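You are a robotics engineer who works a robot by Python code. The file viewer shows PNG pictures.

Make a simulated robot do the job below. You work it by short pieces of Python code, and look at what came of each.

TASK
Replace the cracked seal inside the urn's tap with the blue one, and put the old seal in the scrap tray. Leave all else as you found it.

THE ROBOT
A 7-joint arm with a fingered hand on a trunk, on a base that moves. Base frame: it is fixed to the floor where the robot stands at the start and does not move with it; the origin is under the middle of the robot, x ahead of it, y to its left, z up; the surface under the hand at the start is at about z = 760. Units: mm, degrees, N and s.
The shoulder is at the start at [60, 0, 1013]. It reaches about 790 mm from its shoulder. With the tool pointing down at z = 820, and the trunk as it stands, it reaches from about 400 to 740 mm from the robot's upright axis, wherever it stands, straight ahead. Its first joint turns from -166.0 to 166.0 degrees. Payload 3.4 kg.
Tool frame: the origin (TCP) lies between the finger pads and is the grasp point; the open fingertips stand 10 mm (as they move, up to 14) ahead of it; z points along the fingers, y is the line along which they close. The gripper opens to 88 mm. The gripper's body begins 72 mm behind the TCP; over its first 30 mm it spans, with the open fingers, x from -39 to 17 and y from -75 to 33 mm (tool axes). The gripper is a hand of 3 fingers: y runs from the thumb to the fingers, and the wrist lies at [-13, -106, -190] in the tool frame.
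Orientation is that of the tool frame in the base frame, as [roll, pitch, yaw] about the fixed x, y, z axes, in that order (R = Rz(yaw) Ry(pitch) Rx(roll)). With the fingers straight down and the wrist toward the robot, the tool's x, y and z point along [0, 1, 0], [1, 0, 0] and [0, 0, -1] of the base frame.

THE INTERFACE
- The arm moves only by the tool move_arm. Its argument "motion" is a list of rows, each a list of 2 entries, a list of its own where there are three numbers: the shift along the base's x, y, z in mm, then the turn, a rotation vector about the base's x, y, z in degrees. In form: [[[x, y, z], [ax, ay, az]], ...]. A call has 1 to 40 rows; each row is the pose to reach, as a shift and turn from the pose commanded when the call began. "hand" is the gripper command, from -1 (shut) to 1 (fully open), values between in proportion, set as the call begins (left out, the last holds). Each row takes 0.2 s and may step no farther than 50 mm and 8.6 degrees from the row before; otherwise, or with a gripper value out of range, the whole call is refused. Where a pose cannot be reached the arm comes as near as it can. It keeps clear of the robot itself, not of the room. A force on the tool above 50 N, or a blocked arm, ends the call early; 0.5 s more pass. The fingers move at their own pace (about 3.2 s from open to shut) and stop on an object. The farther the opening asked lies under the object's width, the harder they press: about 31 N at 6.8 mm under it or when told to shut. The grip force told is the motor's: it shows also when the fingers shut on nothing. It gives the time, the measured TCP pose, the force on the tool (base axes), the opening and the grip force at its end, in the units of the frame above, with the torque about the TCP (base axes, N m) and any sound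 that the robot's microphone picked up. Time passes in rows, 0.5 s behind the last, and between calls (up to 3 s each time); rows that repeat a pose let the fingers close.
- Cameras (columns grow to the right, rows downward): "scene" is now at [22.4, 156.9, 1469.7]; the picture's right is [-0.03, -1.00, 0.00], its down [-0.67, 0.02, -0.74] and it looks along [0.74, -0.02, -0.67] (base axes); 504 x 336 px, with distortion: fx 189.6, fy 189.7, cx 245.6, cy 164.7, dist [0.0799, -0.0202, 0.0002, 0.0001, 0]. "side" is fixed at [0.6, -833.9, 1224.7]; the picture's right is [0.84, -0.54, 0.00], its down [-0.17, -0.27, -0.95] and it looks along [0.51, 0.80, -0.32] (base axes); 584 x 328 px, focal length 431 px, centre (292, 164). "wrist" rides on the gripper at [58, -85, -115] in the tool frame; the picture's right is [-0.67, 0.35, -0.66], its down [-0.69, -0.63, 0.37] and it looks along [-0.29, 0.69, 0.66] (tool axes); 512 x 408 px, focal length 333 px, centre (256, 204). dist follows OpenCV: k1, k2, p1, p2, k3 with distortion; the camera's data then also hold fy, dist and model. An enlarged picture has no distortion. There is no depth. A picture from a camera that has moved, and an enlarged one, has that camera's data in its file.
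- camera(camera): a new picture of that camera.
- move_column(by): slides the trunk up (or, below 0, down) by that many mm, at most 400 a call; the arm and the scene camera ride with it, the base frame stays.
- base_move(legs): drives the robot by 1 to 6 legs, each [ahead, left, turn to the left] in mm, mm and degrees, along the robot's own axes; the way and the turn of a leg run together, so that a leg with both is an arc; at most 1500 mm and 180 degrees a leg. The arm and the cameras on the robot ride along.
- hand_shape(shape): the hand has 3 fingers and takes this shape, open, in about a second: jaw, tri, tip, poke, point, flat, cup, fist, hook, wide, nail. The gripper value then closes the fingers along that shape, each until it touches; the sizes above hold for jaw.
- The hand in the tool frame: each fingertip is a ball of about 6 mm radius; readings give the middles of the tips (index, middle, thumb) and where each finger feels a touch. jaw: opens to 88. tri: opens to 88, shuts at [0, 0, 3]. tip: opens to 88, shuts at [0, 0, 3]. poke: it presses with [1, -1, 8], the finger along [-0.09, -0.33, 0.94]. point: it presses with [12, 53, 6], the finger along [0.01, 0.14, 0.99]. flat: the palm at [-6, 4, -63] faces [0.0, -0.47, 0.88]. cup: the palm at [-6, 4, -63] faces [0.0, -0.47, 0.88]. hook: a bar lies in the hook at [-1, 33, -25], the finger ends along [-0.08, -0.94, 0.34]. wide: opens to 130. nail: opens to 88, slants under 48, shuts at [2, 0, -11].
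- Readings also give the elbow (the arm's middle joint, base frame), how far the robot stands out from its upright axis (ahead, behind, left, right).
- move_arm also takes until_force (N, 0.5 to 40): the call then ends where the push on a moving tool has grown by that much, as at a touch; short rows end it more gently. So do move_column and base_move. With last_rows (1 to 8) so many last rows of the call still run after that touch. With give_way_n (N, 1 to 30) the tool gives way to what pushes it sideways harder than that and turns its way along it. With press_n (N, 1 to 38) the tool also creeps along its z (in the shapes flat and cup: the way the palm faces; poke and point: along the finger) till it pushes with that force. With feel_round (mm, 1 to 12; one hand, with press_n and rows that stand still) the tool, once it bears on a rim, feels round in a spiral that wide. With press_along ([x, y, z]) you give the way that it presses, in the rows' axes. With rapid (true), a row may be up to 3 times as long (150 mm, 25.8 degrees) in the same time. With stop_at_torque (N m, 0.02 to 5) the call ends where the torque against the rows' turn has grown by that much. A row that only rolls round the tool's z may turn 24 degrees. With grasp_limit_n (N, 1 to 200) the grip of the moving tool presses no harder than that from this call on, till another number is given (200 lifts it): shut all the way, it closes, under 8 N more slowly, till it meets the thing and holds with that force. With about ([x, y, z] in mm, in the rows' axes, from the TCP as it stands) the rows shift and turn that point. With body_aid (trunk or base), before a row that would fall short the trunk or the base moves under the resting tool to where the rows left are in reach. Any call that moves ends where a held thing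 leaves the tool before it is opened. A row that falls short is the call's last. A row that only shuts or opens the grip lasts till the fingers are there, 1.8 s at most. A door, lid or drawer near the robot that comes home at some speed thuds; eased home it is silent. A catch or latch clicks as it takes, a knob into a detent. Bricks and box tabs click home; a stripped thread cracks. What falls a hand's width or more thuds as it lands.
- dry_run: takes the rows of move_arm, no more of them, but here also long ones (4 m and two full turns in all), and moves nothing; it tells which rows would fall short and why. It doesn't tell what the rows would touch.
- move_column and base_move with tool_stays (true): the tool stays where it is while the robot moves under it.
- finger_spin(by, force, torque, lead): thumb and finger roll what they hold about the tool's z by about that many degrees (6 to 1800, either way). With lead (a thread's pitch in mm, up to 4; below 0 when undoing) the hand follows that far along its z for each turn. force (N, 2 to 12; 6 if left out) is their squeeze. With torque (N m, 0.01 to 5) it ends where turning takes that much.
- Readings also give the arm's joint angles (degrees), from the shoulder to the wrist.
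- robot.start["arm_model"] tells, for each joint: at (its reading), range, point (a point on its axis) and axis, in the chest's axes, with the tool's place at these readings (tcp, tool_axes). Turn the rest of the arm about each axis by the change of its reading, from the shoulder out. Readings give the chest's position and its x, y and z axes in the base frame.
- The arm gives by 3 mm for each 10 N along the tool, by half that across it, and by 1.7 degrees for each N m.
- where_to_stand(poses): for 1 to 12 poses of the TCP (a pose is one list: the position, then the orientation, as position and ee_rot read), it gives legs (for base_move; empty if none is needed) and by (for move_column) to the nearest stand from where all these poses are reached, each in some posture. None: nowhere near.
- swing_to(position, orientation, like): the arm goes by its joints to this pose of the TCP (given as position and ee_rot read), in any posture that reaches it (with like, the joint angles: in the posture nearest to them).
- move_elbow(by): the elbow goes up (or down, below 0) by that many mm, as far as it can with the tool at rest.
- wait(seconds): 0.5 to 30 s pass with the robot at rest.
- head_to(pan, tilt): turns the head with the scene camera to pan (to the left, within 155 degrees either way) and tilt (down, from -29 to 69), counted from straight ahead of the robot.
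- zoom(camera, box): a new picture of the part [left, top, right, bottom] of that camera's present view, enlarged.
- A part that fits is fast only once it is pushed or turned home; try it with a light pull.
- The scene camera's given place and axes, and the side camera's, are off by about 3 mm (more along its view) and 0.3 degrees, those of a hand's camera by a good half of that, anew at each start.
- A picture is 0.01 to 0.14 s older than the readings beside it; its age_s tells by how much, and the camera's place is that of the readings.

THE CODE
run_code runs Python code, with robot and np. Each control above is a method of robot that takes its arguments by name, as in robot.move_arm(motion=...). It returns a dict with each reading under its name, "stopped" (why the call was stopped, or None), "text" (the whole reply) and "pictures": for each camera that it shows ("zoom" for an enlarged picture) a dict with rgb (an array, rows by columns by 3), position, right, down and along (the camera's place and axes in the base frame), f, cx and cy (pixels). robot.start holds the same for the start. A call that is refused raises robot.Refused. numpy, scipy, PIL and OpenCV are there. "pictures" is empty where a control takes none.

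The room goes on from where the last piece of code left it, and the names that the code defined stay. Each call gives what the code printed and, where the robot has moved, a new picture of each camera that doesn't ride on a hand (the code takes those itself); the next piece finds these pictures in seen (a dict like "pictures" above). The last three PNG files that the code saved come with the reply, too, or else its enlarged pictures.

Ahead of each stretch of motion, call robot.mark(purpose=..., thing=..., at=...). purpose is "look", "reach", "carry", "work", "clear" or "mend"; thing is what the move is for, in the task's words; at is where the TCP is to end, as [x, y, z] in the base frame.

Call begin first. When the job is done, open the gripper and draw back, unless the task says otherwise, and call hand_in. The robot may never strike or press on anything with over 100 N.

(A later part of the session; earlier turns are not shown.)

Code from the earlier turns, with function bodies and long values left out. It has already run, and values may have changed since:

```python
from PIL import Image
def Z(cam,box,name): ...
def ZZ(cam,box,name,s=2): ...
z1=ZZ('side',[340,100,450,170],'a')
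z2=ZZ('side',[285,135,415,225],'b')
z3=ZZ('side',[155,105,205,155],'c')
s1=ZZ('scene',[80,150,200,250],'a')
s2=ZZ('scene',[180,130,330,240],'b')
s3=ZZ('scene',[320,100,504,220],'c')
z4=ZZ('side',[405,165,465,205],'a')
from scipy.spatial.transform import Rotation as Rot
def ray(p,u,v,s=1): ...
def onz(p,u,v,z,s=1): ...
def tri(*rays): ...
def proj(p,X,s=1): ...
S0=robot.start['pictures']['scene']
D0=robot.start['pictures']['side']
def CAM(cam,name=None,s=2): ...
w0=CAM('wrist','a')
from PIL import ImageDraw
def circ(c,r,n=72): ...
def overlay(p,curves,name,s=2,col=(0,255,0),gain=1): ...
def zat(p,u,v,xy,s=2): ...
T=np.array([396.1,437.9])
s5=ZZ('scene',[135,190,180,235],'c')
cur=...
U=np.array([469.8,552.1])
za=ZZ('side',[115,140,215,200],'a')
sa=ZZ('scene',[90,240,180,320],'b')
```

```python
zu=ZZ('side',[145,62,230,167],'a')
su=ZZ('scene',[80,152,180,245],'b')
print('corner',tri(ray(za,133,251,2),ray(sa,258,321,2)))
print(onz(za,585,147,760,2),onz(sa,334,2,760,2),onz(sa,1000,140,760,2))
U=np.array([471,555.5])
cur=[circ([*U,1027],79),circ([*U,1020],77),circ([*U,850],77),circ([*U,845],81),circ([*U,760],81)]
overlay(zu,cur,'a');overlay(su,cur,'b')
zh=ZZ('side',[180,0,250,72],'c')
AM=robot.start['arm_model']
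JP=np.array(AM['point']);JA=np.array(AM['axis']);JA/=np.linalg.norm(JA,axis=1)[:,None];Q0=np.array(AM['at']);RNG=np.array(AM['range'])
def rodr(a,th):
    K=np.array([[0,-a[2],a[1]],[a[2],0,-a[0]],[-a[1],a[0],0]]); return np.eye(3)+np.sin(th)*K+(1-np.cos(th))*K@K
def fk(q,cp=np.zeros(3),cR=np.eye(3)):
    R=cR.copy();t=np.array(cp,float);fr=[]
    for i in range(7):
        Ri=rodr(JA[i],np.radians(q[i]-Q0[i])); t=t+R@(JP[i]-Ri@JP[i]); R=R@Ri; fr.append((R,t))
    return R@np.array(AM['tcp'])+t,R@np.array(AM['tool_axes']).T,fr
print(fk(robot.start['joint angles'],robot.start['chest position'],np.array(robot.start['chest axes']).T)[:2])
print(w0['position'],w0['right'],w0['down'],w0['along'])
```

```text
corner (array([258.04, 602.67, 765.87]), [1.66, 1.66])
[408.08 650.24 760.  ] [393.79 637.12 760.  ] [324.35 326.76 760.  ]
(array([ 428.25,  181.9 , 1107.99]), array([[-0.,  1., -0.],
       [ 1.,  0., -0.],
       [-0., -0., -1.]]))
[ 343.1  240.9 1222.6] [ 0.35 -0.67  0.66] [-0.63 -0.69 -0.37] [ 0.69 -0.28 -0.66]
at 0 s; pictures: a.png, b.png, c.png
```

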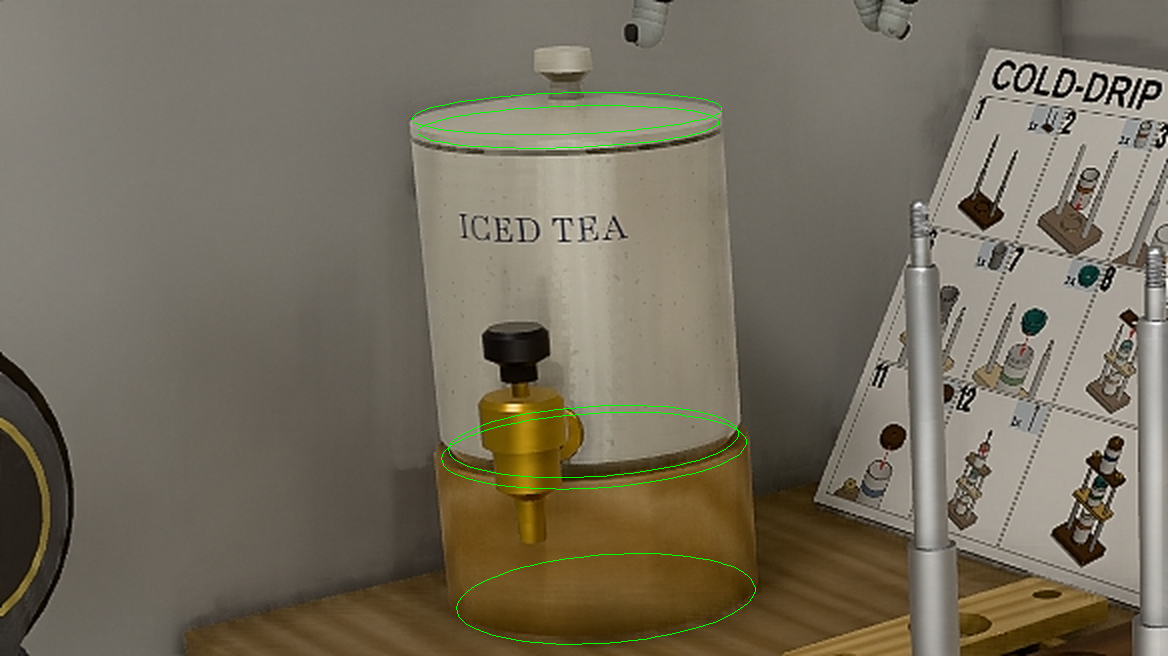

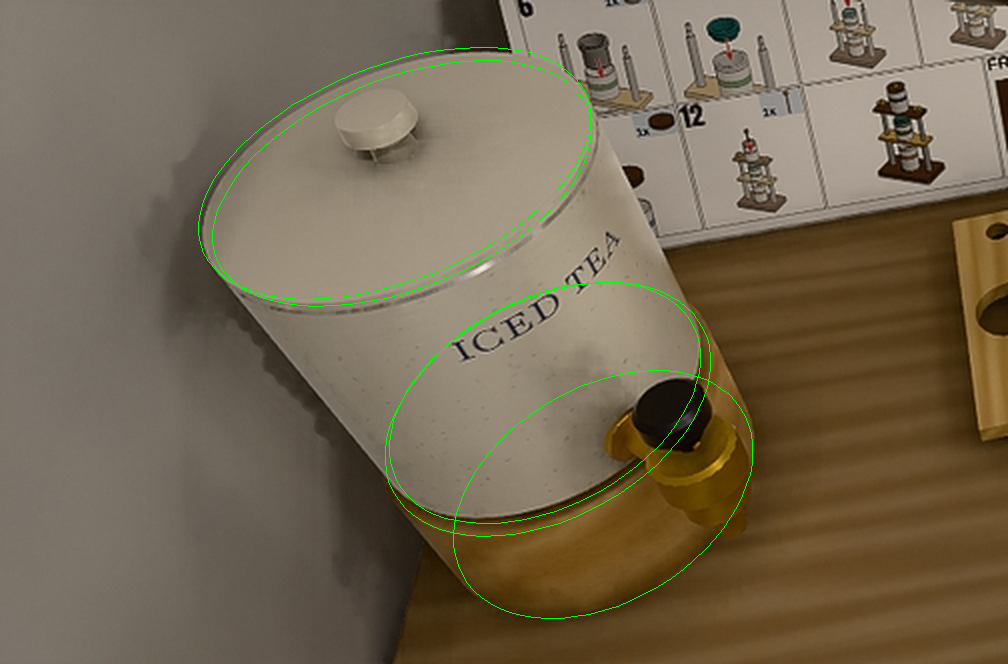

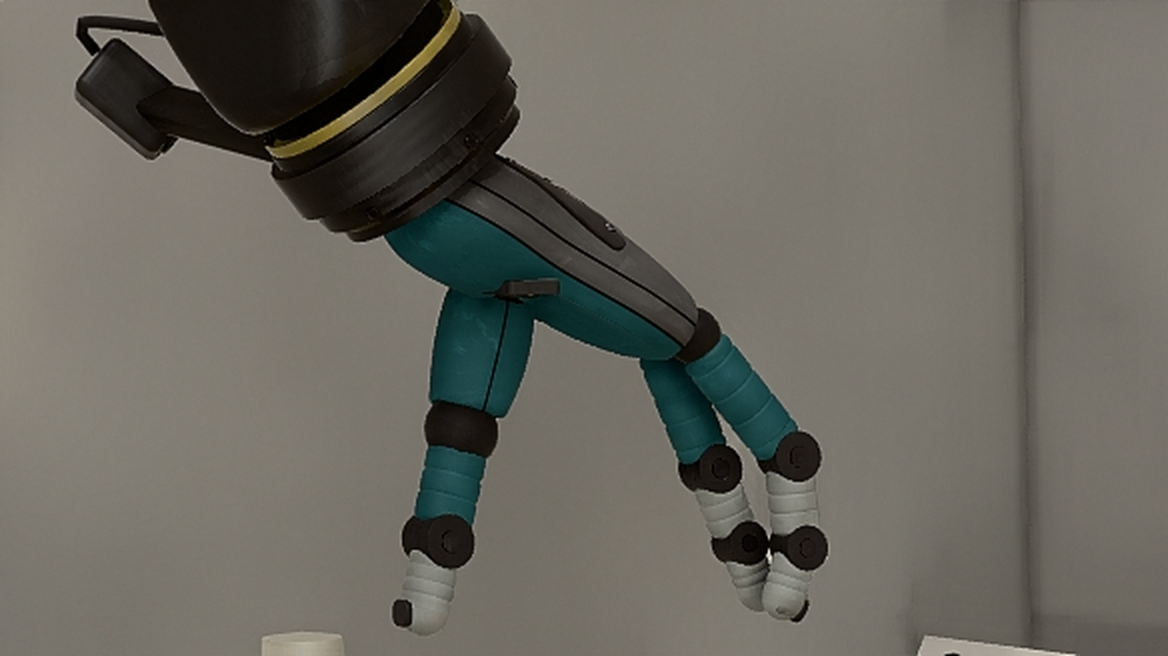

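```python
def Rof(r): return Rot.from_euler('xyz',r['ee_rot'],degrees=True).as_matrix()
P0=np.array(robot.start['position']);R0=Rof(robot.start)
def onx(p,u,v,x,P=P0,R=R0,s=2):
    o,d=ray(p,u,v,s); o=R.T@(o-P); d=R.T@d; return o+d*(x-o[0])/d[0]
for n,(u,v,x) in dict(thumb=(424,611,0),mid=(784,598,-9),idx=(753,590,4.5),midDIP=(797,547,-10),midPIP=(790,457,-12),idxPIP=(710,467,8),midMCP=(695,335,-15),dark1=(497,293,-30),dark2=(558,287,-39),back=(620,235,-10),wristtop=(497,153,-13),wristbot=(388,237,0),flange1=(518,105,-30),flange2=(350,237,3),thIP=(437,540,0),thMCP=(461,428,0),cam=(125,100,58),camtop=(80,22,58)).items(): print(n,onx(zh,u,v,x))
```

```text
thumb [  0.   -49.96  -1.19]
mid [-9.   50.75  0.39]
idx [ 4.5  47.74 -0.78]
midDIP [-10.    54.86 -13.26]
midPIP [-12.    52.89 -37.51]
idxPIP [  8.    38.05 -34.23]
midMCP [-15.    25.11 -70.25]
dark1 [-30.   -35.72 -82.45]
dark2 [-39.   -22.81 -83.91]
back [-10.     7.32 -95.72]
wristtop [ -13.    -26.63 -116.14]
wristbot [  0.   -52.52 -95.73]
flange1 [ -30.    -26.99 -127.57]
flange2 [  3.   -61.57 -95.78]
thIP [  0.   -44.99 -19.32]
thMCP [  0.   -36.26 -47.66]
cam [  58.    -99.81 -129.28]
camtop [  58.   -109.63 -148.14]
at 0 s; pictures: none, as the robot has not moved
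```

```python
from scipy.spatial.transform import Slerp
from scipy.interpolate import PchipInterpolator
def Rd(psi):
    a=np.radians(psi); y=np.array([np.cos(a),np.sin(a),0]); z=np.array([0,0,-1.]); return np.stack([np.cross(y,z),y,z],1)
ST=dict(P=np.array([428.6,182.3,1107.6]),R=Rd(0),last=robot.start)
def hv(w): return float(np.clip(2*w/88-1,-1,1))
def show(r):
    print('|',{k:(np.round(r[k],2).tolist() if not isinstance(r[k],(str,type(None))) else r[k]) for k in ['t','stopped','position','ee_rot','ft_force','ft_torque','width','grasp_force','fingertips'] if k in r})
    skip=('t:','position','ee_rot','ft_force','ft_torque','width','grasp_force','shape','fingertips','elbow','chest','head','stands','trunk','robot x')
    print('|',' ; '.join(l for l in r['text'].split('\n') if not l.startswith(skip)))
def rows_of(poses):
    return [[(np.array(P)-ST['P']).round(3).tolist(),Rot.from_matrix(R@ST['R'].T).as_rotvec(degrees=True).round(3).tolist()] for P,R in poses]
def path(wps,step=35,astep=6,ease=True):
    Ps=[ST['P']];Rs=[ST['R']]
    for w in wps:
        if isinstance(w,tuple) and len(w)==2: Ps.append(np.array(w[0],float));Rs.append(w[1])
        else: Ps.append(np.array(w,float));Rs.append(Rs[-1])
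    Ps=np.array(Ps);RR=Rot.from_matrix(np.array(Rs))
    d=[max(np.linalg.norm(Ps[i+1]-Ps[i])/step,np.degrees((RR[i+1]*RR[i].inv()).magnitude())/astep,1e-3) for i in range(len(Ps)-1)]
    s=np.r_[0,np.cumsum(d)];L=s[-1]
    f=PchipInterpolator(s,Ps) if len(s)>2 else (lambda u:Ps[0]+np.outer(u/L,Ps[1]-Ps[0]))
    if ease:
        n=int(np.ceil(L))+2; v=np.ones(n); v[0]=v[-1]=0.3
        if n>3: v[1]=v[-2]=0.7
    else:
        n=int(np.ceil(L-1e-6)); v=np.ones(n)
    u=np.minimum(np.cumsum(v)/v.sum()*L,L)
    return list(zip(f(u),Slerp(s,RR)(u).as_matrix()))
def run(poses,quiet=False,**kw):
    r=robot.move_arm(motion=rows_of(poses),**kw)
    if r['stopped'] or any(k in kw for k in ('press_n','give_way_n')):
        ST['P']=np.array(r['position'],float)
        if 'give_way_n' in kw or np.abs(poses[-1][1]-ST['R']).max()>1e-6: ST['R']=Rof(r)
    else:
        ST['P']=np.array(poses[-1][0],float);ST['R']=poses[-1][1]
    ST['last']=r
    if not quiet: show(r)
    return r
def go(wps,step=35,astep=6,ease=True,**kw): return run(path(wps,step,astep,ease),**kw)
def hold(n=1,**kw): return run([(ST['P'],ST['R'])]*n,**kw)
def dry(poses): print(robot.dry_run(motion=rows_of(poses))['text'])
T=np.array([396.6,440.0])
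ps=path([([405,385,1040],Rd(5)),([396.6,441,968],Rd(6))])
dry(ps)
robot.mark(purpose='reach',thing='tap knob',at=[396.6,441,941])
r=run(ps,hand=hv(50))
print(r['text'])
w1=CAM('wrist','a')
d1=ZZ('side',[150,85,215,145],'b')
```

```text
every row is in reach
fingertips at the last pose, as now bent (base frame): [[445.0, 451.0, 966.0], [447.0, 437.0, 965.0], [347.0, 435.0, 967.0]]
| {'t': 3.5, 'stopped': None, 'position': [397.7, 441.4, 970.4], 'ee_rot': [179.8, 0.1, 96.0], 'ft_force': [0.9, -0.2, 0.7], 'ft_torque': [0.02, -0.02, -0.03], 'width': 50.6, 'grasp_force': 0.0, 'fingertips': [[5.1, 31.0, 3.5], [-9.1, 30.7, 2.3], [-0.4, -30.7, 3.5]]}
| joint angles: [-51.9, 33.3, 13.0, 73.3, -44.6, 58.9, 74.3] ; joints allow a turn about the tool's z of: [40.0, -120.0]
t: 3.5
position: [397.7, 441.4, 970.4]
ee_rot: [179.8, 0.1, 96.0]
ft_force: [0.9, -0.2, 0.7]
ft_torque: [0.02, -0.02, -0.03]
width: 50.6
grasp_force: 0.0
shape: jaw
fingertips: [[5.1, 31.0, 3.5], [-9.1, 30.7, 2.3], [-0.4, -30.7, 3.5]]
joint angles: [-51.9, 33.3, 13.0, 73.3, -44.6, 58.9, 74.3]
elbow: [158.6, 137.6, 1210.5]
joints allow a turn about the tool's z of: [40.0, -120.0]
trunk travel left (down, up): [-486.0, 104.0]
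robot x, y, heading: [-1.1, -3.0, -0.2]
stands out: [457.0, 245.0, 507.0, 236.0]
chest position: [-0.6, 0.9, 1013.2]
chest axes: [[1.0, 0.0, 0.0004], [0.0, 1.0, -0.0013], [-0.0004, 0.0013, 1.0]]
head pan, tilt: [-1.5, 42.4]
at 3 s; pictures: scene, side, a.png, b.png
```

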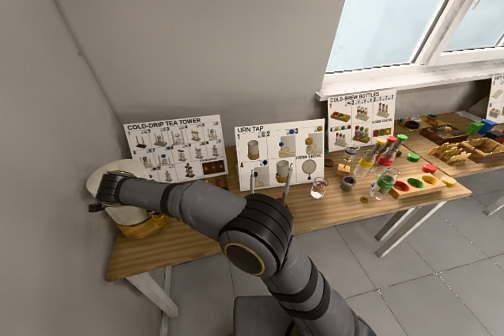

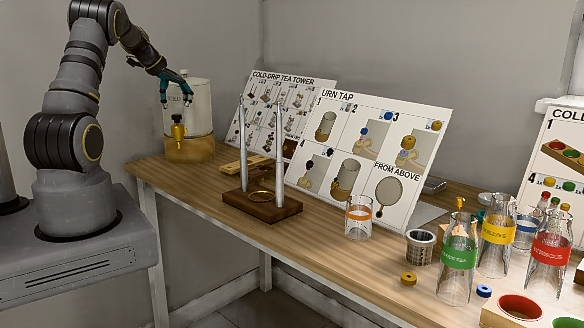

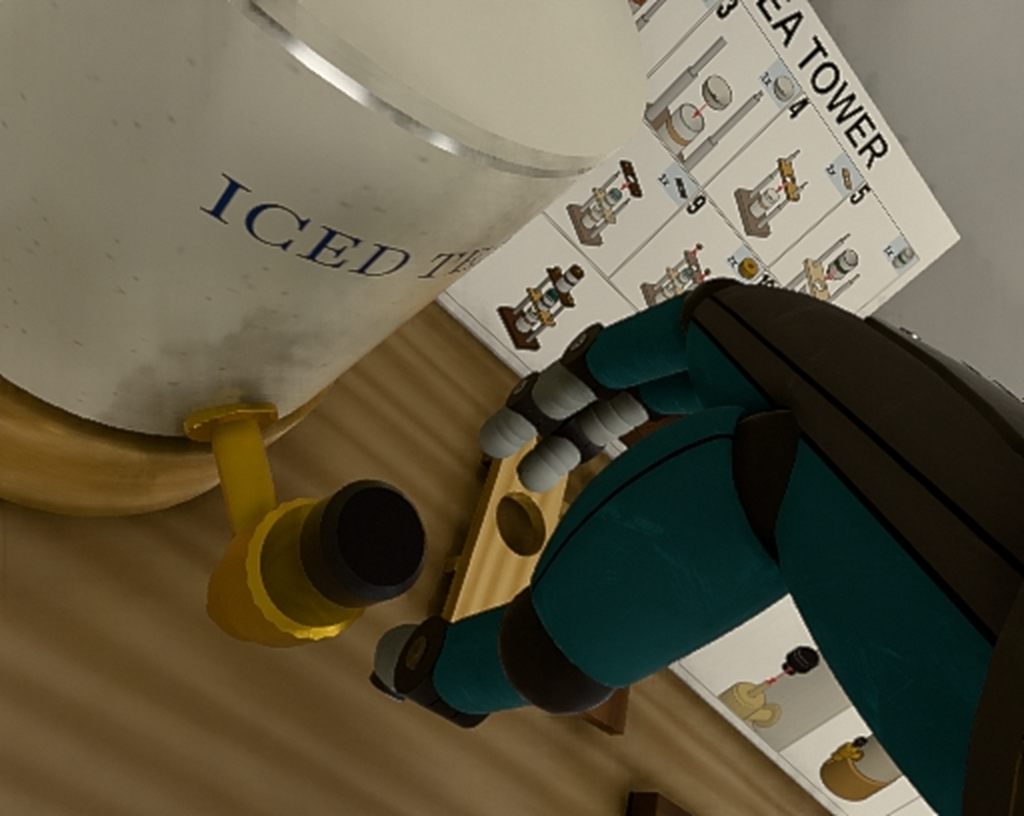

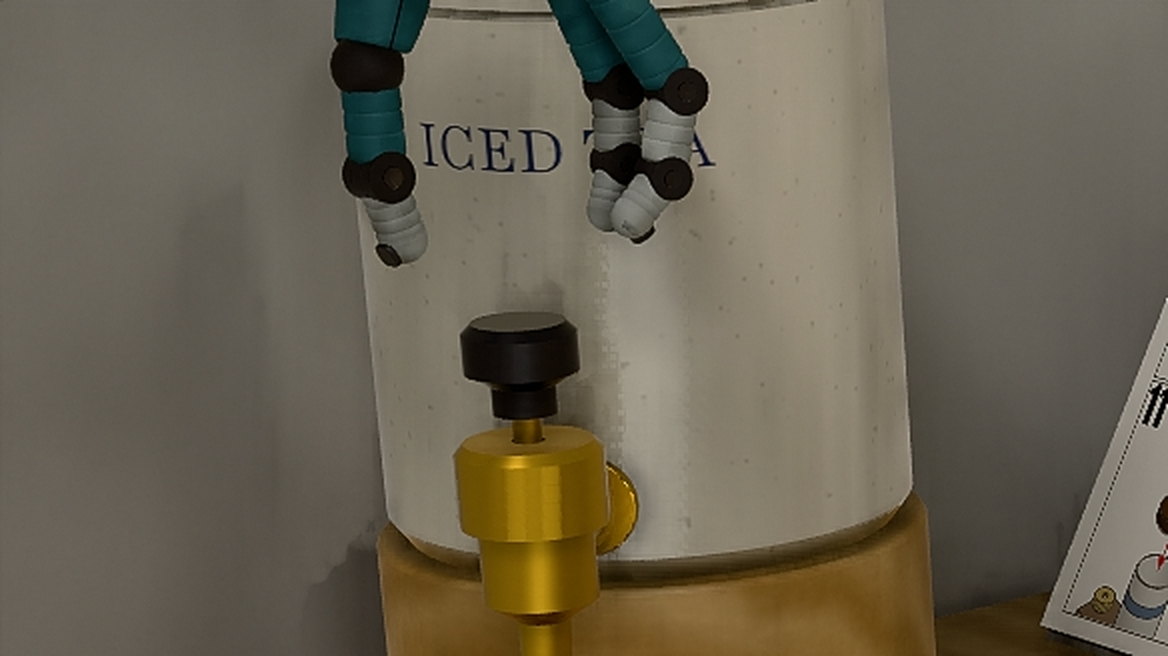

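```python
def tipsW(r): return np.array(r['position'])+np.array(r['fingertips'])@Rof(r).T
def ball(p,c,rad=6):
    d=c-p['position'];d/=np.linalg.norm(d);a=np.cross(d,[0,0,1.]);a/=np.linalg.norm(a);b=np.cross(d,a);t=np.linspace(0,2*np.pi,50)
    return c+rad*(np.outer(np.cos(t),a)+np.outer(np.sin(t),b))
r1=r
wz1=ZZ('wrist',[90,185,320,365],'a')
dz1=ZZ('side',[158,98,202,128],'b')
def tapcur(T,dz=0): return [circ([*T,942.7+dz],13),circ([*T,939.7+dz],16),circ([*T,929+dz],16),circ([*T,909+dz],17.5),circ([*T,905.5+dz],20.3),circ([*T,884.5+dz],20.3)]
overlay(wz1,tapcur(T)+[ball(wz1,c) for c in tipsW(r)],'a',gain=2)
overlay(dz1,tapcur(T)+[ball(dz1,c) for c in tipsW(r)],'b',gain=1.3)
sc=ZZ('scene',[300,130,440,215],'c')
print(Rof(r).T@(wz1['position']-r['position']))
```

```text
[  58.41  -84.64 -114.5 ]
at 3 s; pictures: a.png, b.png, c.png
```

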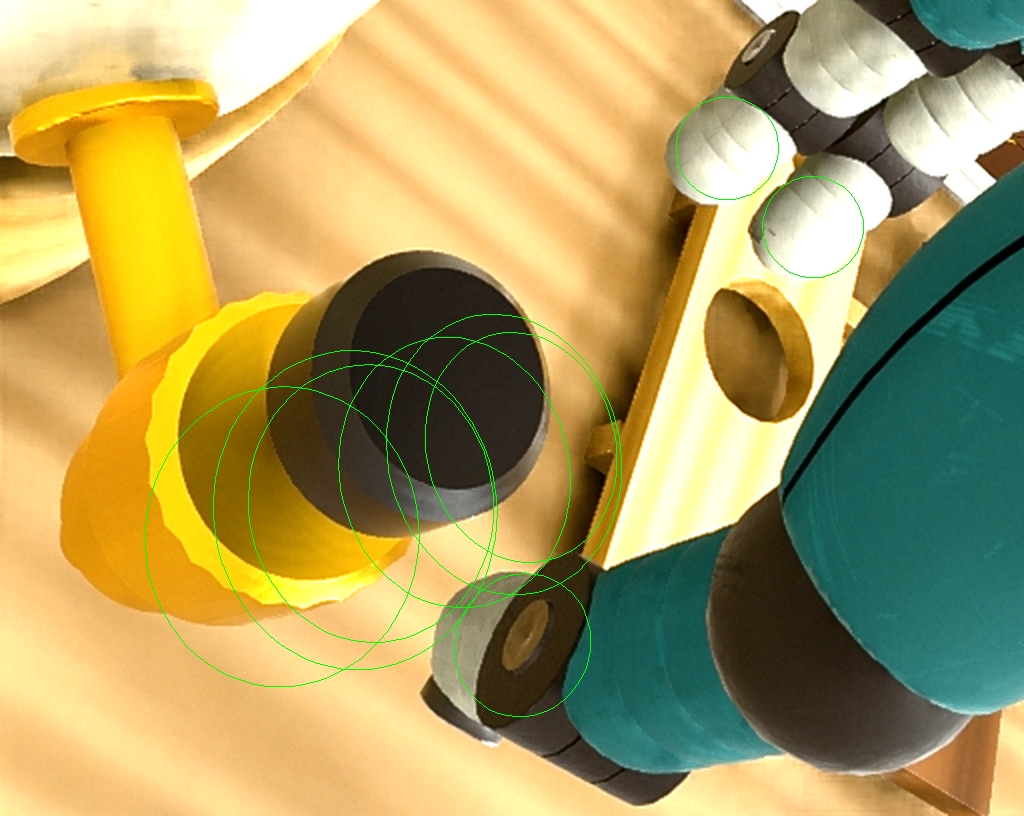

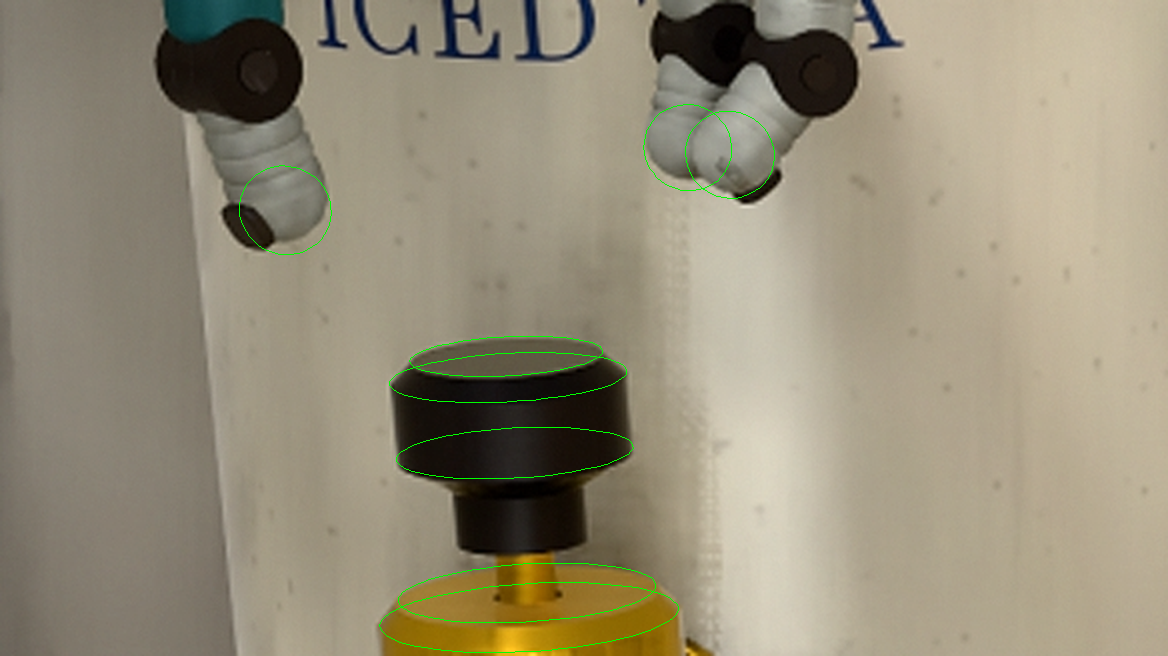

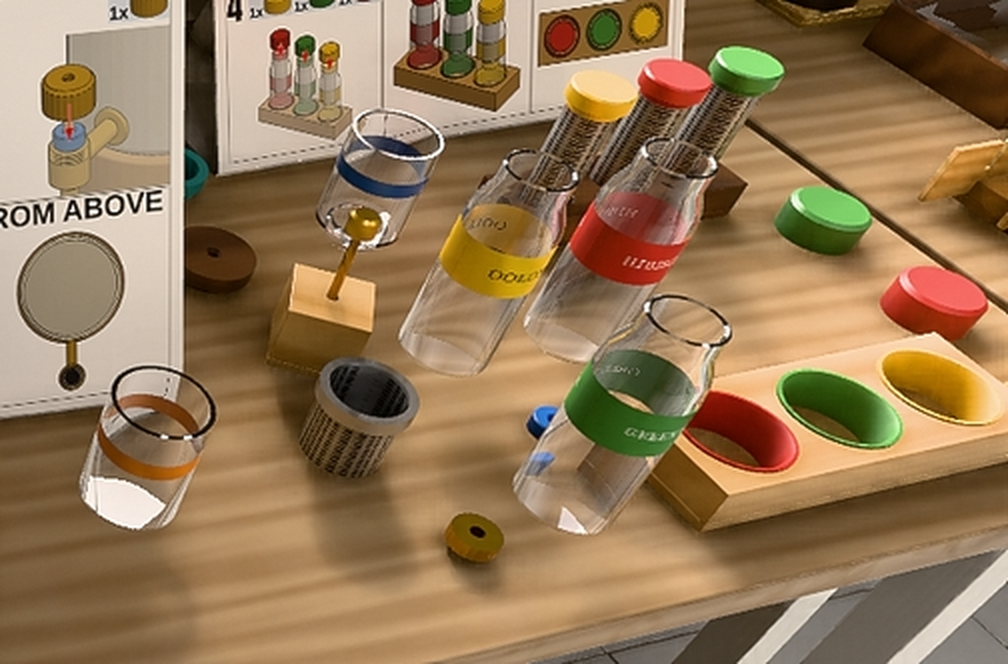

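```python
from scipy.optimize import least_squares, minimize
from scipy.ndimage import map_coordinates, gaussian_filter
print(tri(ray(wz1,448,378,2),ray(dz1,506,356,2)))
def edgepts(p,curve,win=6,sig=0.8,minmag=3):
    img=gaussian_filter(p['rgb'].astype(float),(sig,sig,0))
    q=proj(p,curve); tg=np.gradient(q,axis=0); nn=np.stack([tg[:,1],-tg[:,0]],1); nn/=np.linalg.norm(nn,axis=1)[:,None]
    ts=np.arange(-win,win+.01,0.2); out=[]
    for a,n in zip(q,nn):
        pts=a+np.outer(ts,n)
        if pts.min()<1 or pts[:,0].max()>img.shape[1]-2 or pts[:,1].max()>img.shape[0]-2: continue
        v=np.stack([map_coordinates(img[...,c],[pts[:,1],pts[:,0]],order=1) for c in range(3)],1)
        g=gaussian_filter(np.linalg.norm(np.gradient(v,0.2,axis=0),axis=1),2); k=g.argmax()
        if g[k]>minmag and 0<k<len(ts)-1: out.append(pts[k])
    return np.array(out)
def arc(c,r,a0=0,a1=360,n=60):
    a=np.radians(np.linspace(a0,a1,n)); return np.array(c,float)+np.stack([r*np.cos(a),r*np.sin(a),0*a],1)
def fitcirc(p,c,rad,a0=0,a1=360,wins=(6,3,2),fixr=False,minmag=3):
    c=np.array(c,float)
    for w in wins:
        e=edgepts(p,arc(c,rad,a0,a1),w,minmag=minmag); X=np.array([onz(p,u,v,c[2]) for u,v in e])[:,:2]
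        f=lambda x:np.linalg.norm(X-x[:2],axis=1)-(rad if fixr else x[2])
        s=least_squares(f,[c[0],c[1],rad],loss='soft_l1',f_scale=0.15); c[:2]=s.x[:2]; rad=rad if fixr else s.x[2]
    return c,round(float(rad),2),round(float(np.median(np.abs(s.fun))),2),len(e)
c,_=tri(ray(wz1,448,378,2),ray(dz1,506,356,2))
ft=fitcirc(wz1,c,13); print(ft)
T=ft[0][:2]; dz=ft[0][2]-942.7
print(fitcirc(wz1,[*T,909+dz],17.5,50,260))
overlay(wz1,tapcur(T,dz),'a',gain=2)
print(Rof(r1).T@(ft[0]-r1['position']))
```

```text
(array([398.66, 450.83, 939.58]), [1.31, 1.31])
(array([397.69, 451.11, 939.58]), 12.79, 0.02, 59)
(array([397.78, 451.11, 905.88]), 17.73, 0.02, 60)
[ 9.72  0.89 30.81]
at 3 s; pictures: a.png
```

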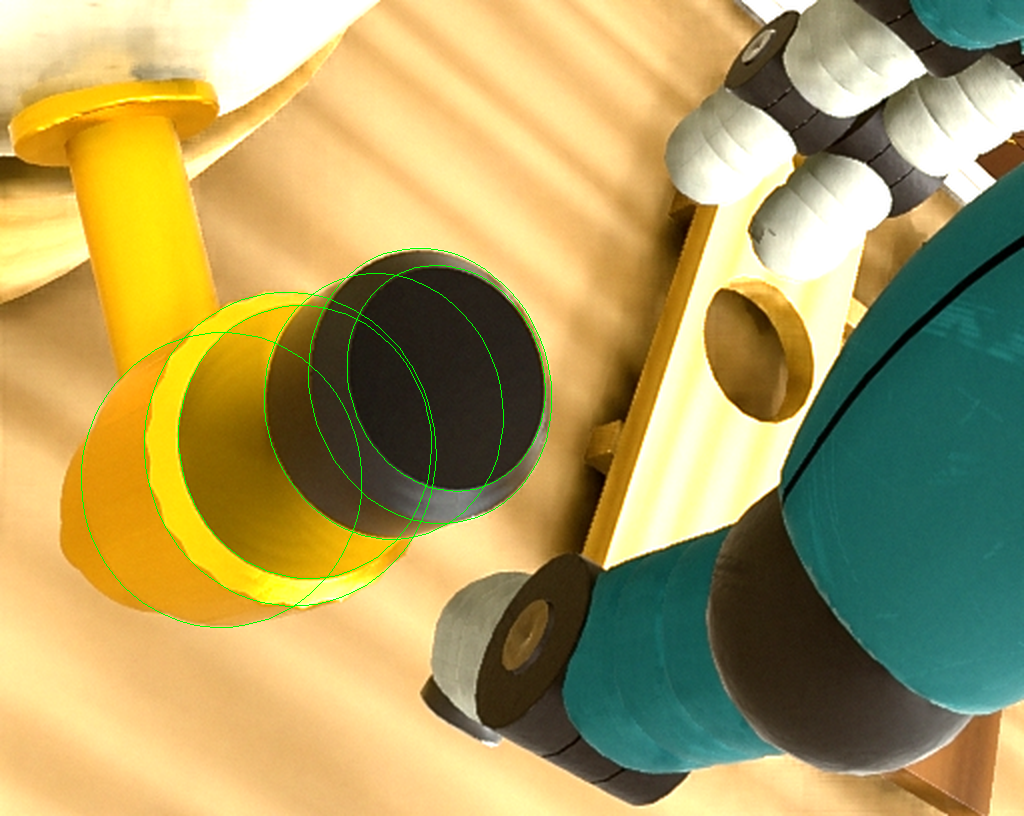

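```python
ST['P']=ST['P']+np.array([0.6,0.2,1.4])   # blend with the reading
robot.mark(purpose='reach',thing='tap knob',at=[399.1,450.6,932.2])
r=go([[398.9,450,952],[399.1,450.6,932.2]],step=14)
r=hold(2,hand=-1,grasp_limit_n=25)
r2=r
wz2=ZZ('wrist',[150,185,380,365],'a')
dz2=ZZ('side',[158,104,202,134],'b')
```

```text
| {'t': 4.9, 'stopped': None, 'position': [400.0, 448.4, 929.8], 'ee_rot': [179.8, 0.2, 96.0], 'ft_force': [-0.4, -0.2, 0.4], 'ft_torque': [0.02, 0.01, -0.02], 'width': 50.6, 'grasp_force': 0.0, 'fingertips': [[5.1, 31.0, 3.5], [-9.1, 30.7, 2.3], [-0.4, -30.7, 3.5]]}
| joint angles: [-53.3, 37.2, 11.6, 74.7, -46.8, 55.1, 78.5] ; joints allow a turn about the tool's z of: [40.0, -120.0]
| {'t': 6.9, 'stopped': None, 'position': [399.4, 448.1, 928.6], 'ee_rot': [179.7, 0.1, 96.0], 'ft_force': [1.6, 0.1, 0.8], 'ft_torque': [0.03, -0.06, 0.02], 'width': 21.2, 'grasp_force': 17.3, 'fingertips': [[3.5, 18.9, 4.0], [-8.4, 17.2, 3.6], [0.6, -18.5, 2.1]]}
| mean force: [0.81, 0.04, 0.04] ; touch: [[4.6, 16.7, 3.2], [-7.7, 14.1, 2.9], [0.0, -14.9, 2.3]] ; joint angles: [-53.4, 37.2, 11.5, 74.7, -47.0, 55.0, 78.6] ; joints allow a turn about the tool's z of: [40.0, -120.0]
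at 7 s; pictures: scene, side, a.png, b.png
```

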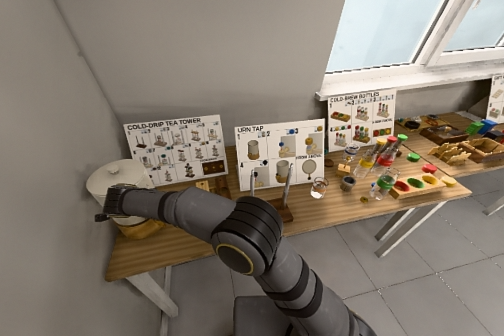

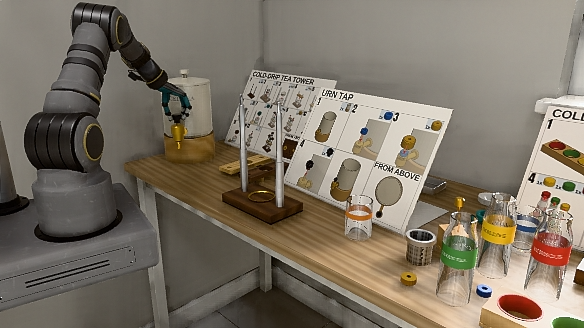

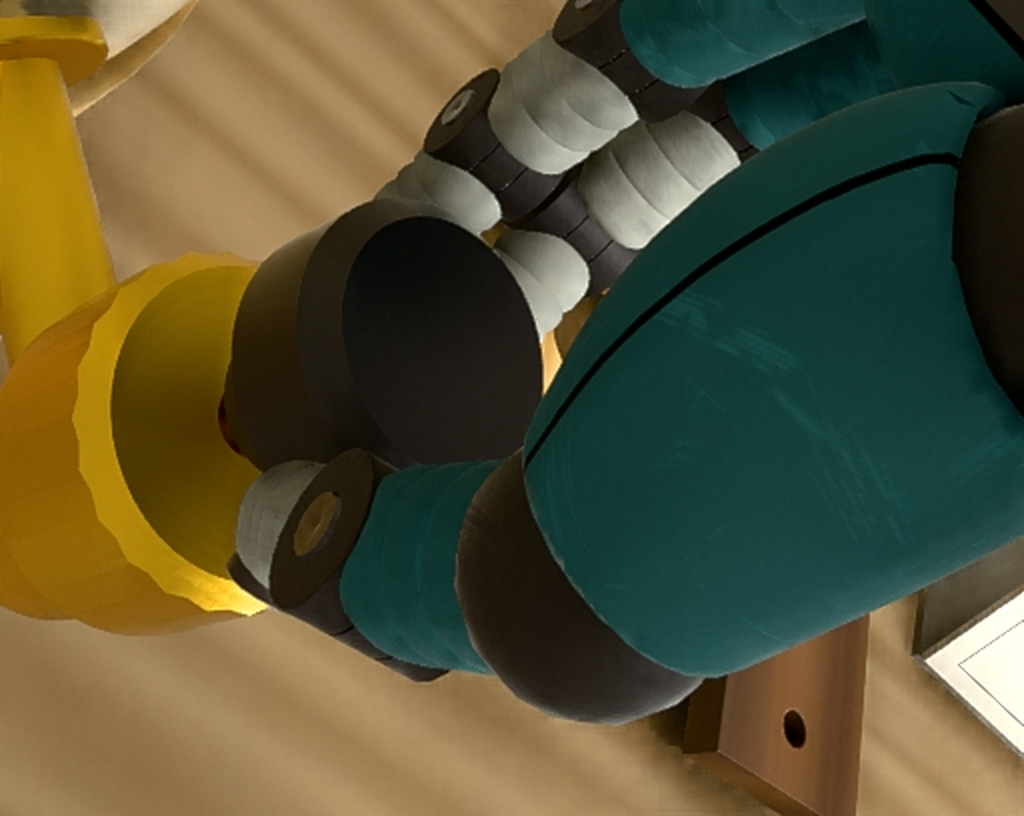

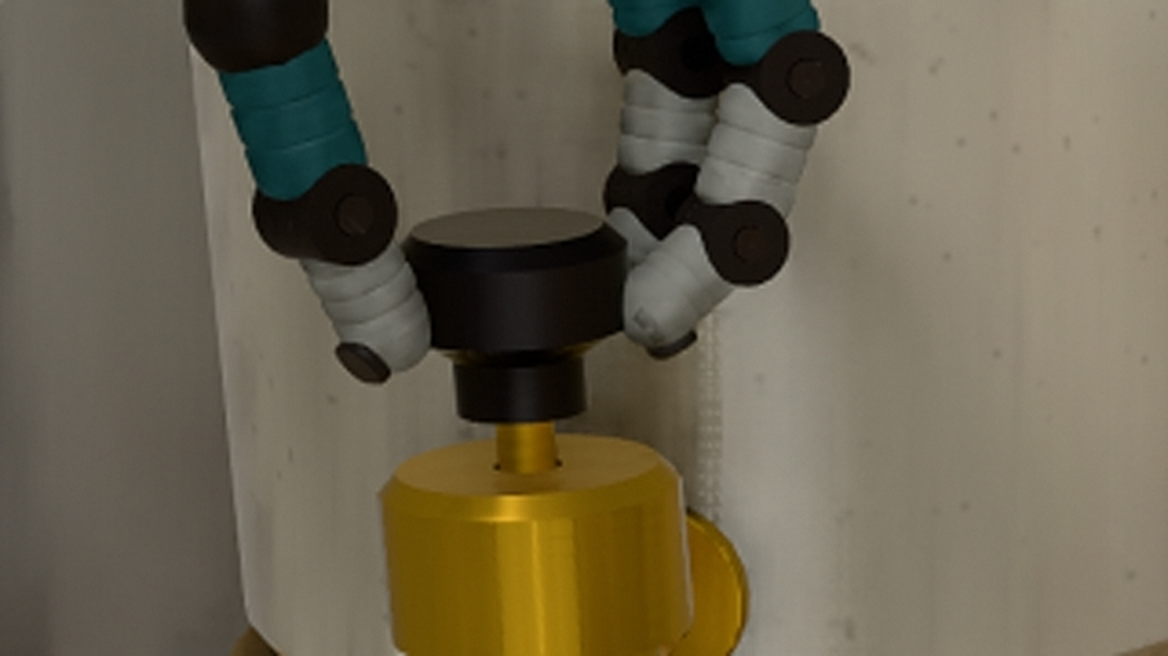

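```python
def fit3(p,c,rad,a0=0,a1=360,wins=(8,4,2),minmag=3):
    c,r_,e,n=fitcirc(p,c,rad,a0,a1,wins,minmag=minmag); o=p['position']; return o+(c-o)*rad/r_,e,n
print(fitcirc(wz2,onz(wz2,443,345,939.58,2),12.79,-70,150))
print(fitcirc(wz2,[397.8,451.1,905.88],17.73,60,190,wins=(10,5,2)))
robot.mark(purpose='work',thing='tap knob',at=[399.1,450.6,965])
r=go([ST['P']+[0,0,9]],step=1.5,ease=False,until_force=22)
dz3=ZZ('side',[158,104,202,134],'b')
```

```text
(array([397.08, 451.47, 939.58]), 12.61, 0.03, 60)
(array([397.42, 451.25, 905.88]), 17.55, 0.02, 60)
| {'t': 8.7, 'stopped': None, 'position': [399.5, 450.5, 938.2], 'ee_rot': [179.8, 0.2, 95.9], 'ft_force': [2.3, -2.4, -0.4], 'ft_torque': [0.0, 0.0, -0.01], 'width': 21.0, 'grasp_force': 25.4, 'fingertips': [[5.8, 17.4, 3.9], [-8.4, 17.2, 3.6], [-1.2, -17.8, 1.9]]}
| touch: [[5.8, 15.3, 2.9], [-7.7, 14.2, 2.6], [-0.7, -15.2, 2.3]] ; joint angles: [-53.3, 37.1, 11.8, 73.3, -46.3, 56.4, 77.4] ; joints allow a turn about the tool's z of: [40.0, -120.0] ; heard: pop
at 9 s; pictures: scene, side, b.png
```

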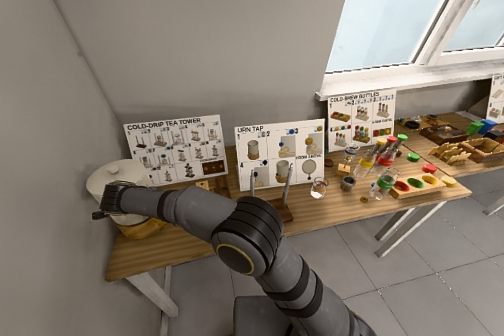

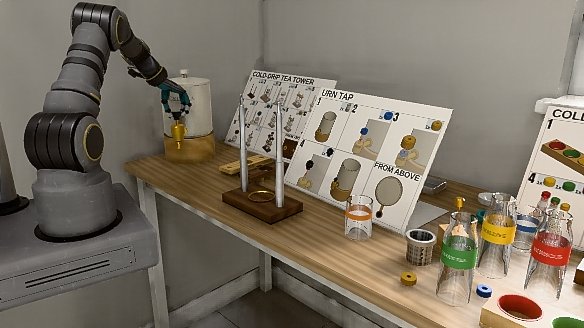

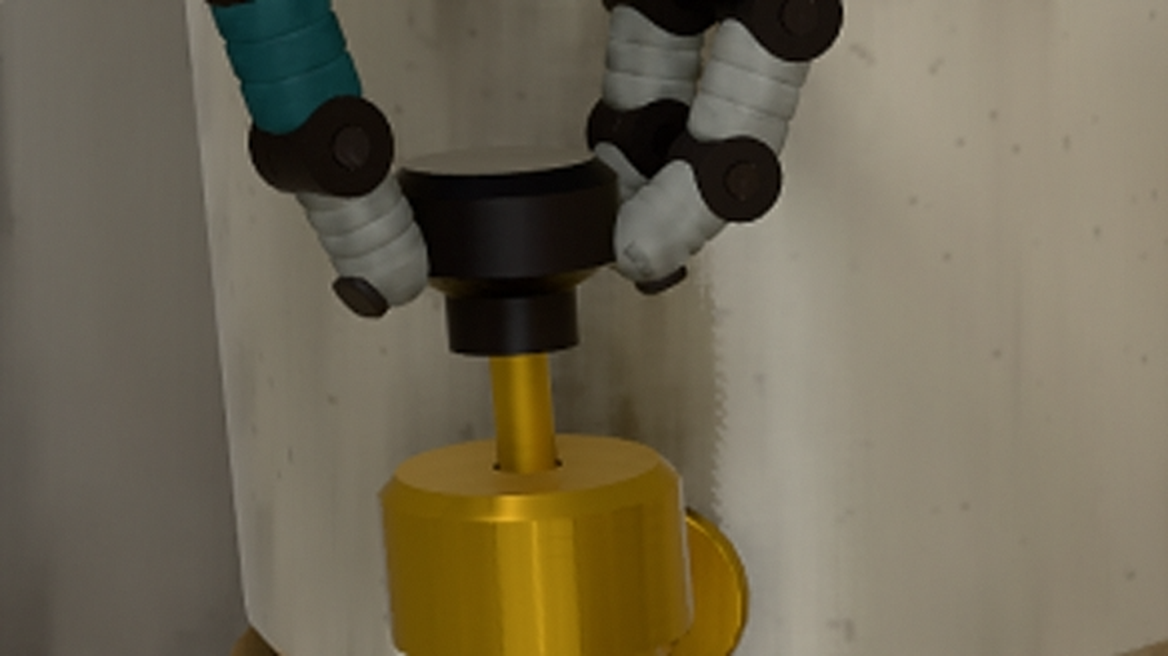

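```python
KS=np.array([410.,270.])
robot.mark(purpose='carry',thing='tap knob',at=[*KS,777])
p1=path([ST['P']+[0,0,24]],step=8,ease=False)
sv=dict(ST); ST['P']=p1[-1][0]
p2=path([[400,420,972],[404,330,920],[409,275,830],[*KS,793]],step=35)
ST.update(sv)
dry(p1+p2)
r=run(p1+p2)
r4=r
wz4=ZZ('wrist',[150,185,380,365],'a')
u,v=proj(D0,ST['P']); print(u,v)
dz4=ZZ('side',[u-22,v-13,u+22,v+17],'b')
dz5=ZZ('side',[158,104,202,134],'c')
```

```text
every row is in reach
fingertips at the last pose, as now bent (base frame): [[427.0, 277.0, 788.0], [427.0, 261.0, 789.0], [392.0, 267.0, 790.0]]
| {'t': 11.8, 'stopped': None, 'position': [409.5, 269.7, 793.5], 'ee_rot': [179.8, 0.1, 96.0], 'ft_force': [-0.3, 0.2, -0.7], 'ft_torque': [0.0, 0.02, 0.03], 'width': 21.3, 'grasp_force': 17.8, 'fingertips': [[5.2, 18.0, 4.0], [-10.1, 16.1, 3.7], [1.1, -18.6, 2.4]]}
| touch: [[5.2, 15.6, 3.1], [-8.4, 12.9, 2.7], [1.5, -15.7, 1.7]] ; joint angles: [-50.8, 27.9, -6.3, 119.9, -82.9, 20.2, 117.1] ; joints allow a turn about the tool's z of: [150.0, -10.0]
204.9219882355942 176.16029825480663
at 12 s; pictures: scene, side, a.png, b.png, c.png
```

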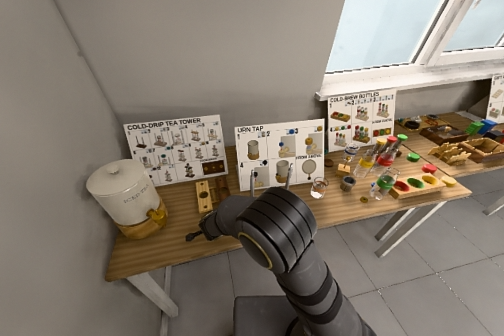

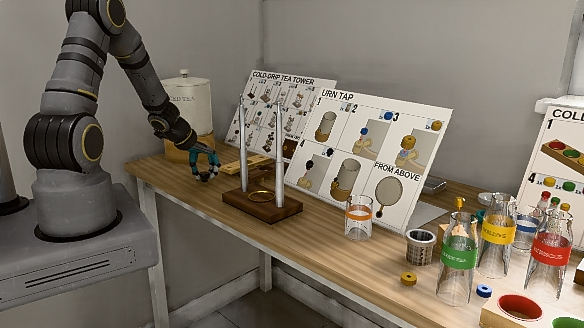

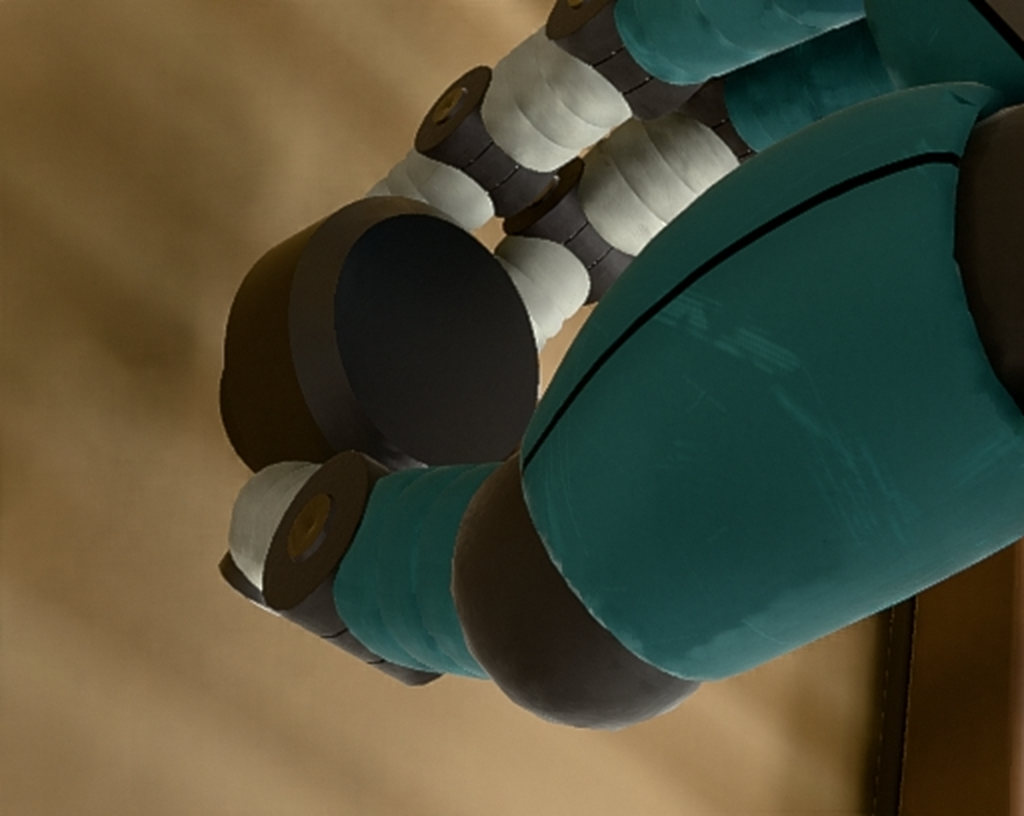

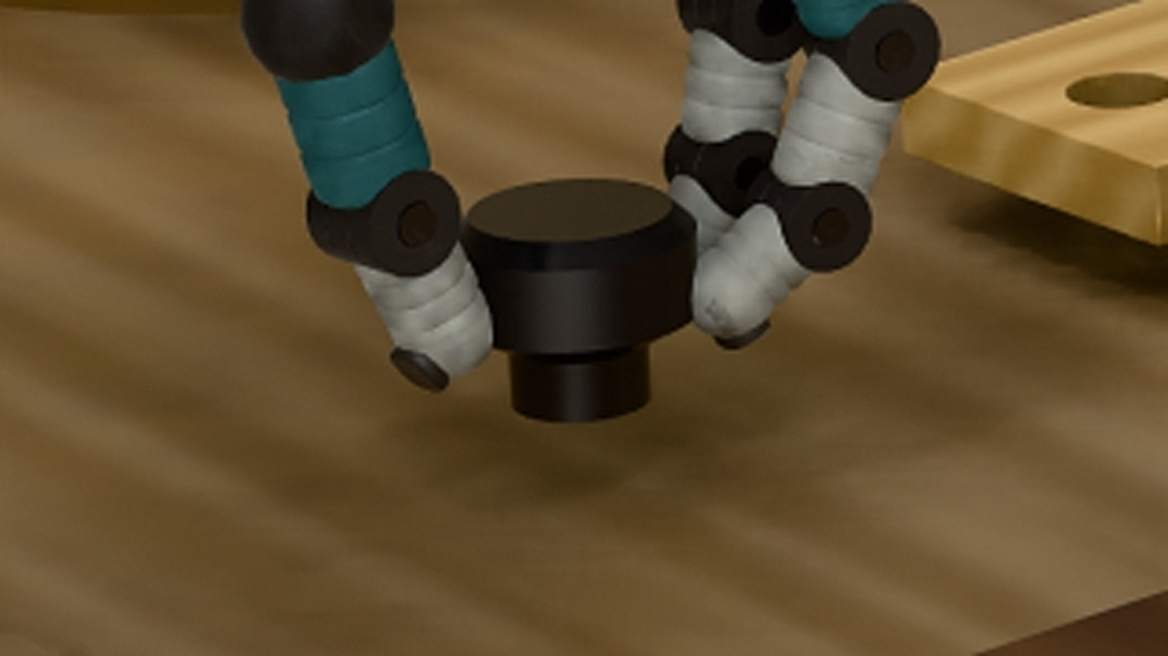

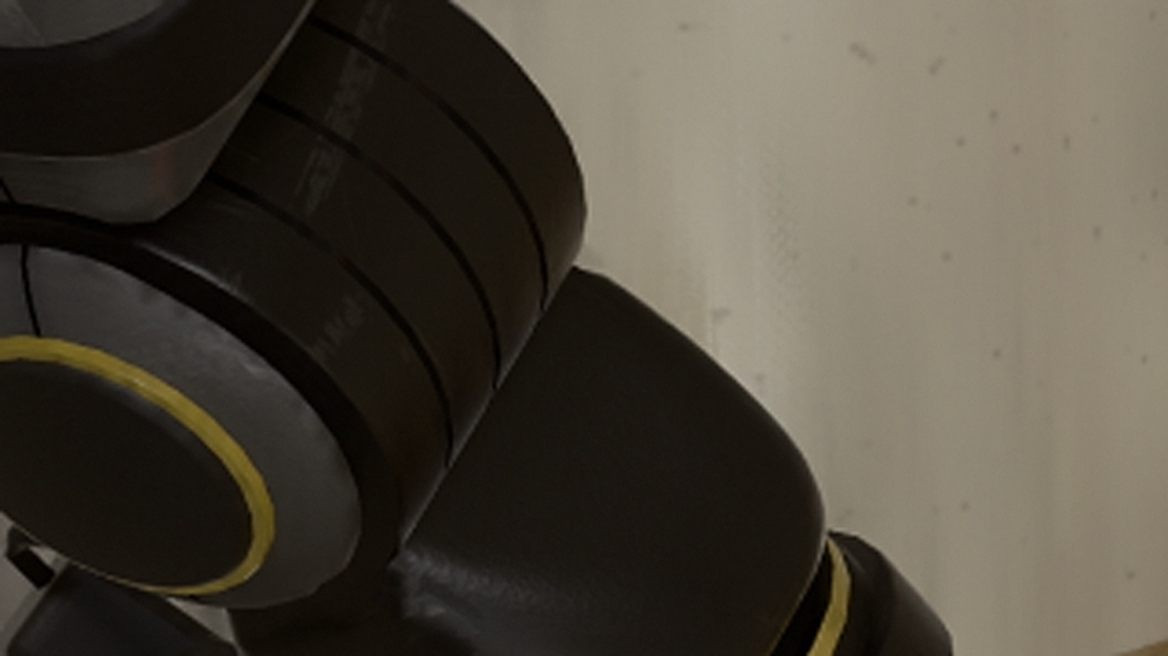

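```python
def down(zs): return [(ST['P']-[0,0,z],ST['R']) for z in zs]
r=run(down([4,8,11,13]+list(np.arange(14,26,0.8))),until_force=2)
u,v=proj(D0,ST['P'])
dz4=ZZ('side',[u-22,v-13,u+22,v+17],'b')
s6=ZZ('scene',[135,190,180,235],'c')
```

```text
| {'t': 14.2, 'stopped': "stopped in row 10: the force on the tool changed by as much as was asked; the commanded pose now lies on the row's line, as far along as the tool got", 'position': [409.4, 269.4, 777.4], 'ee_rot': [179.8, 0.1, 96.0], 'ft_force': [0.3, 0.6, -1.0], 'ft_torque': [0.0, -0.01, 0.02], 'width': 21.3, 'grasp_force': 21.3, 'fingertips': [[6.2, 18.4, 3.8], [-9.4, 15.3, 2.8], [0.0, -19.6, 1.9]]}
| touch: [[5.4, 14.7, 3.5], [-7.2, 13.6, 2.9], [0.7, -16.1, 1.3]] ; joint angles: [-51.9, 30.9, -7.5, 119.4, -88.8, 19.4, 124.0] ; joints allow a turn about the tool's z of: [150.0, -10.0] ; stopped in row 10: the force on the tool changed by as much as was asked; the commanded pose now lies on the row's line, as far along as the tool got
at 14 s; pictures: scene, side, b.png, c.png
```

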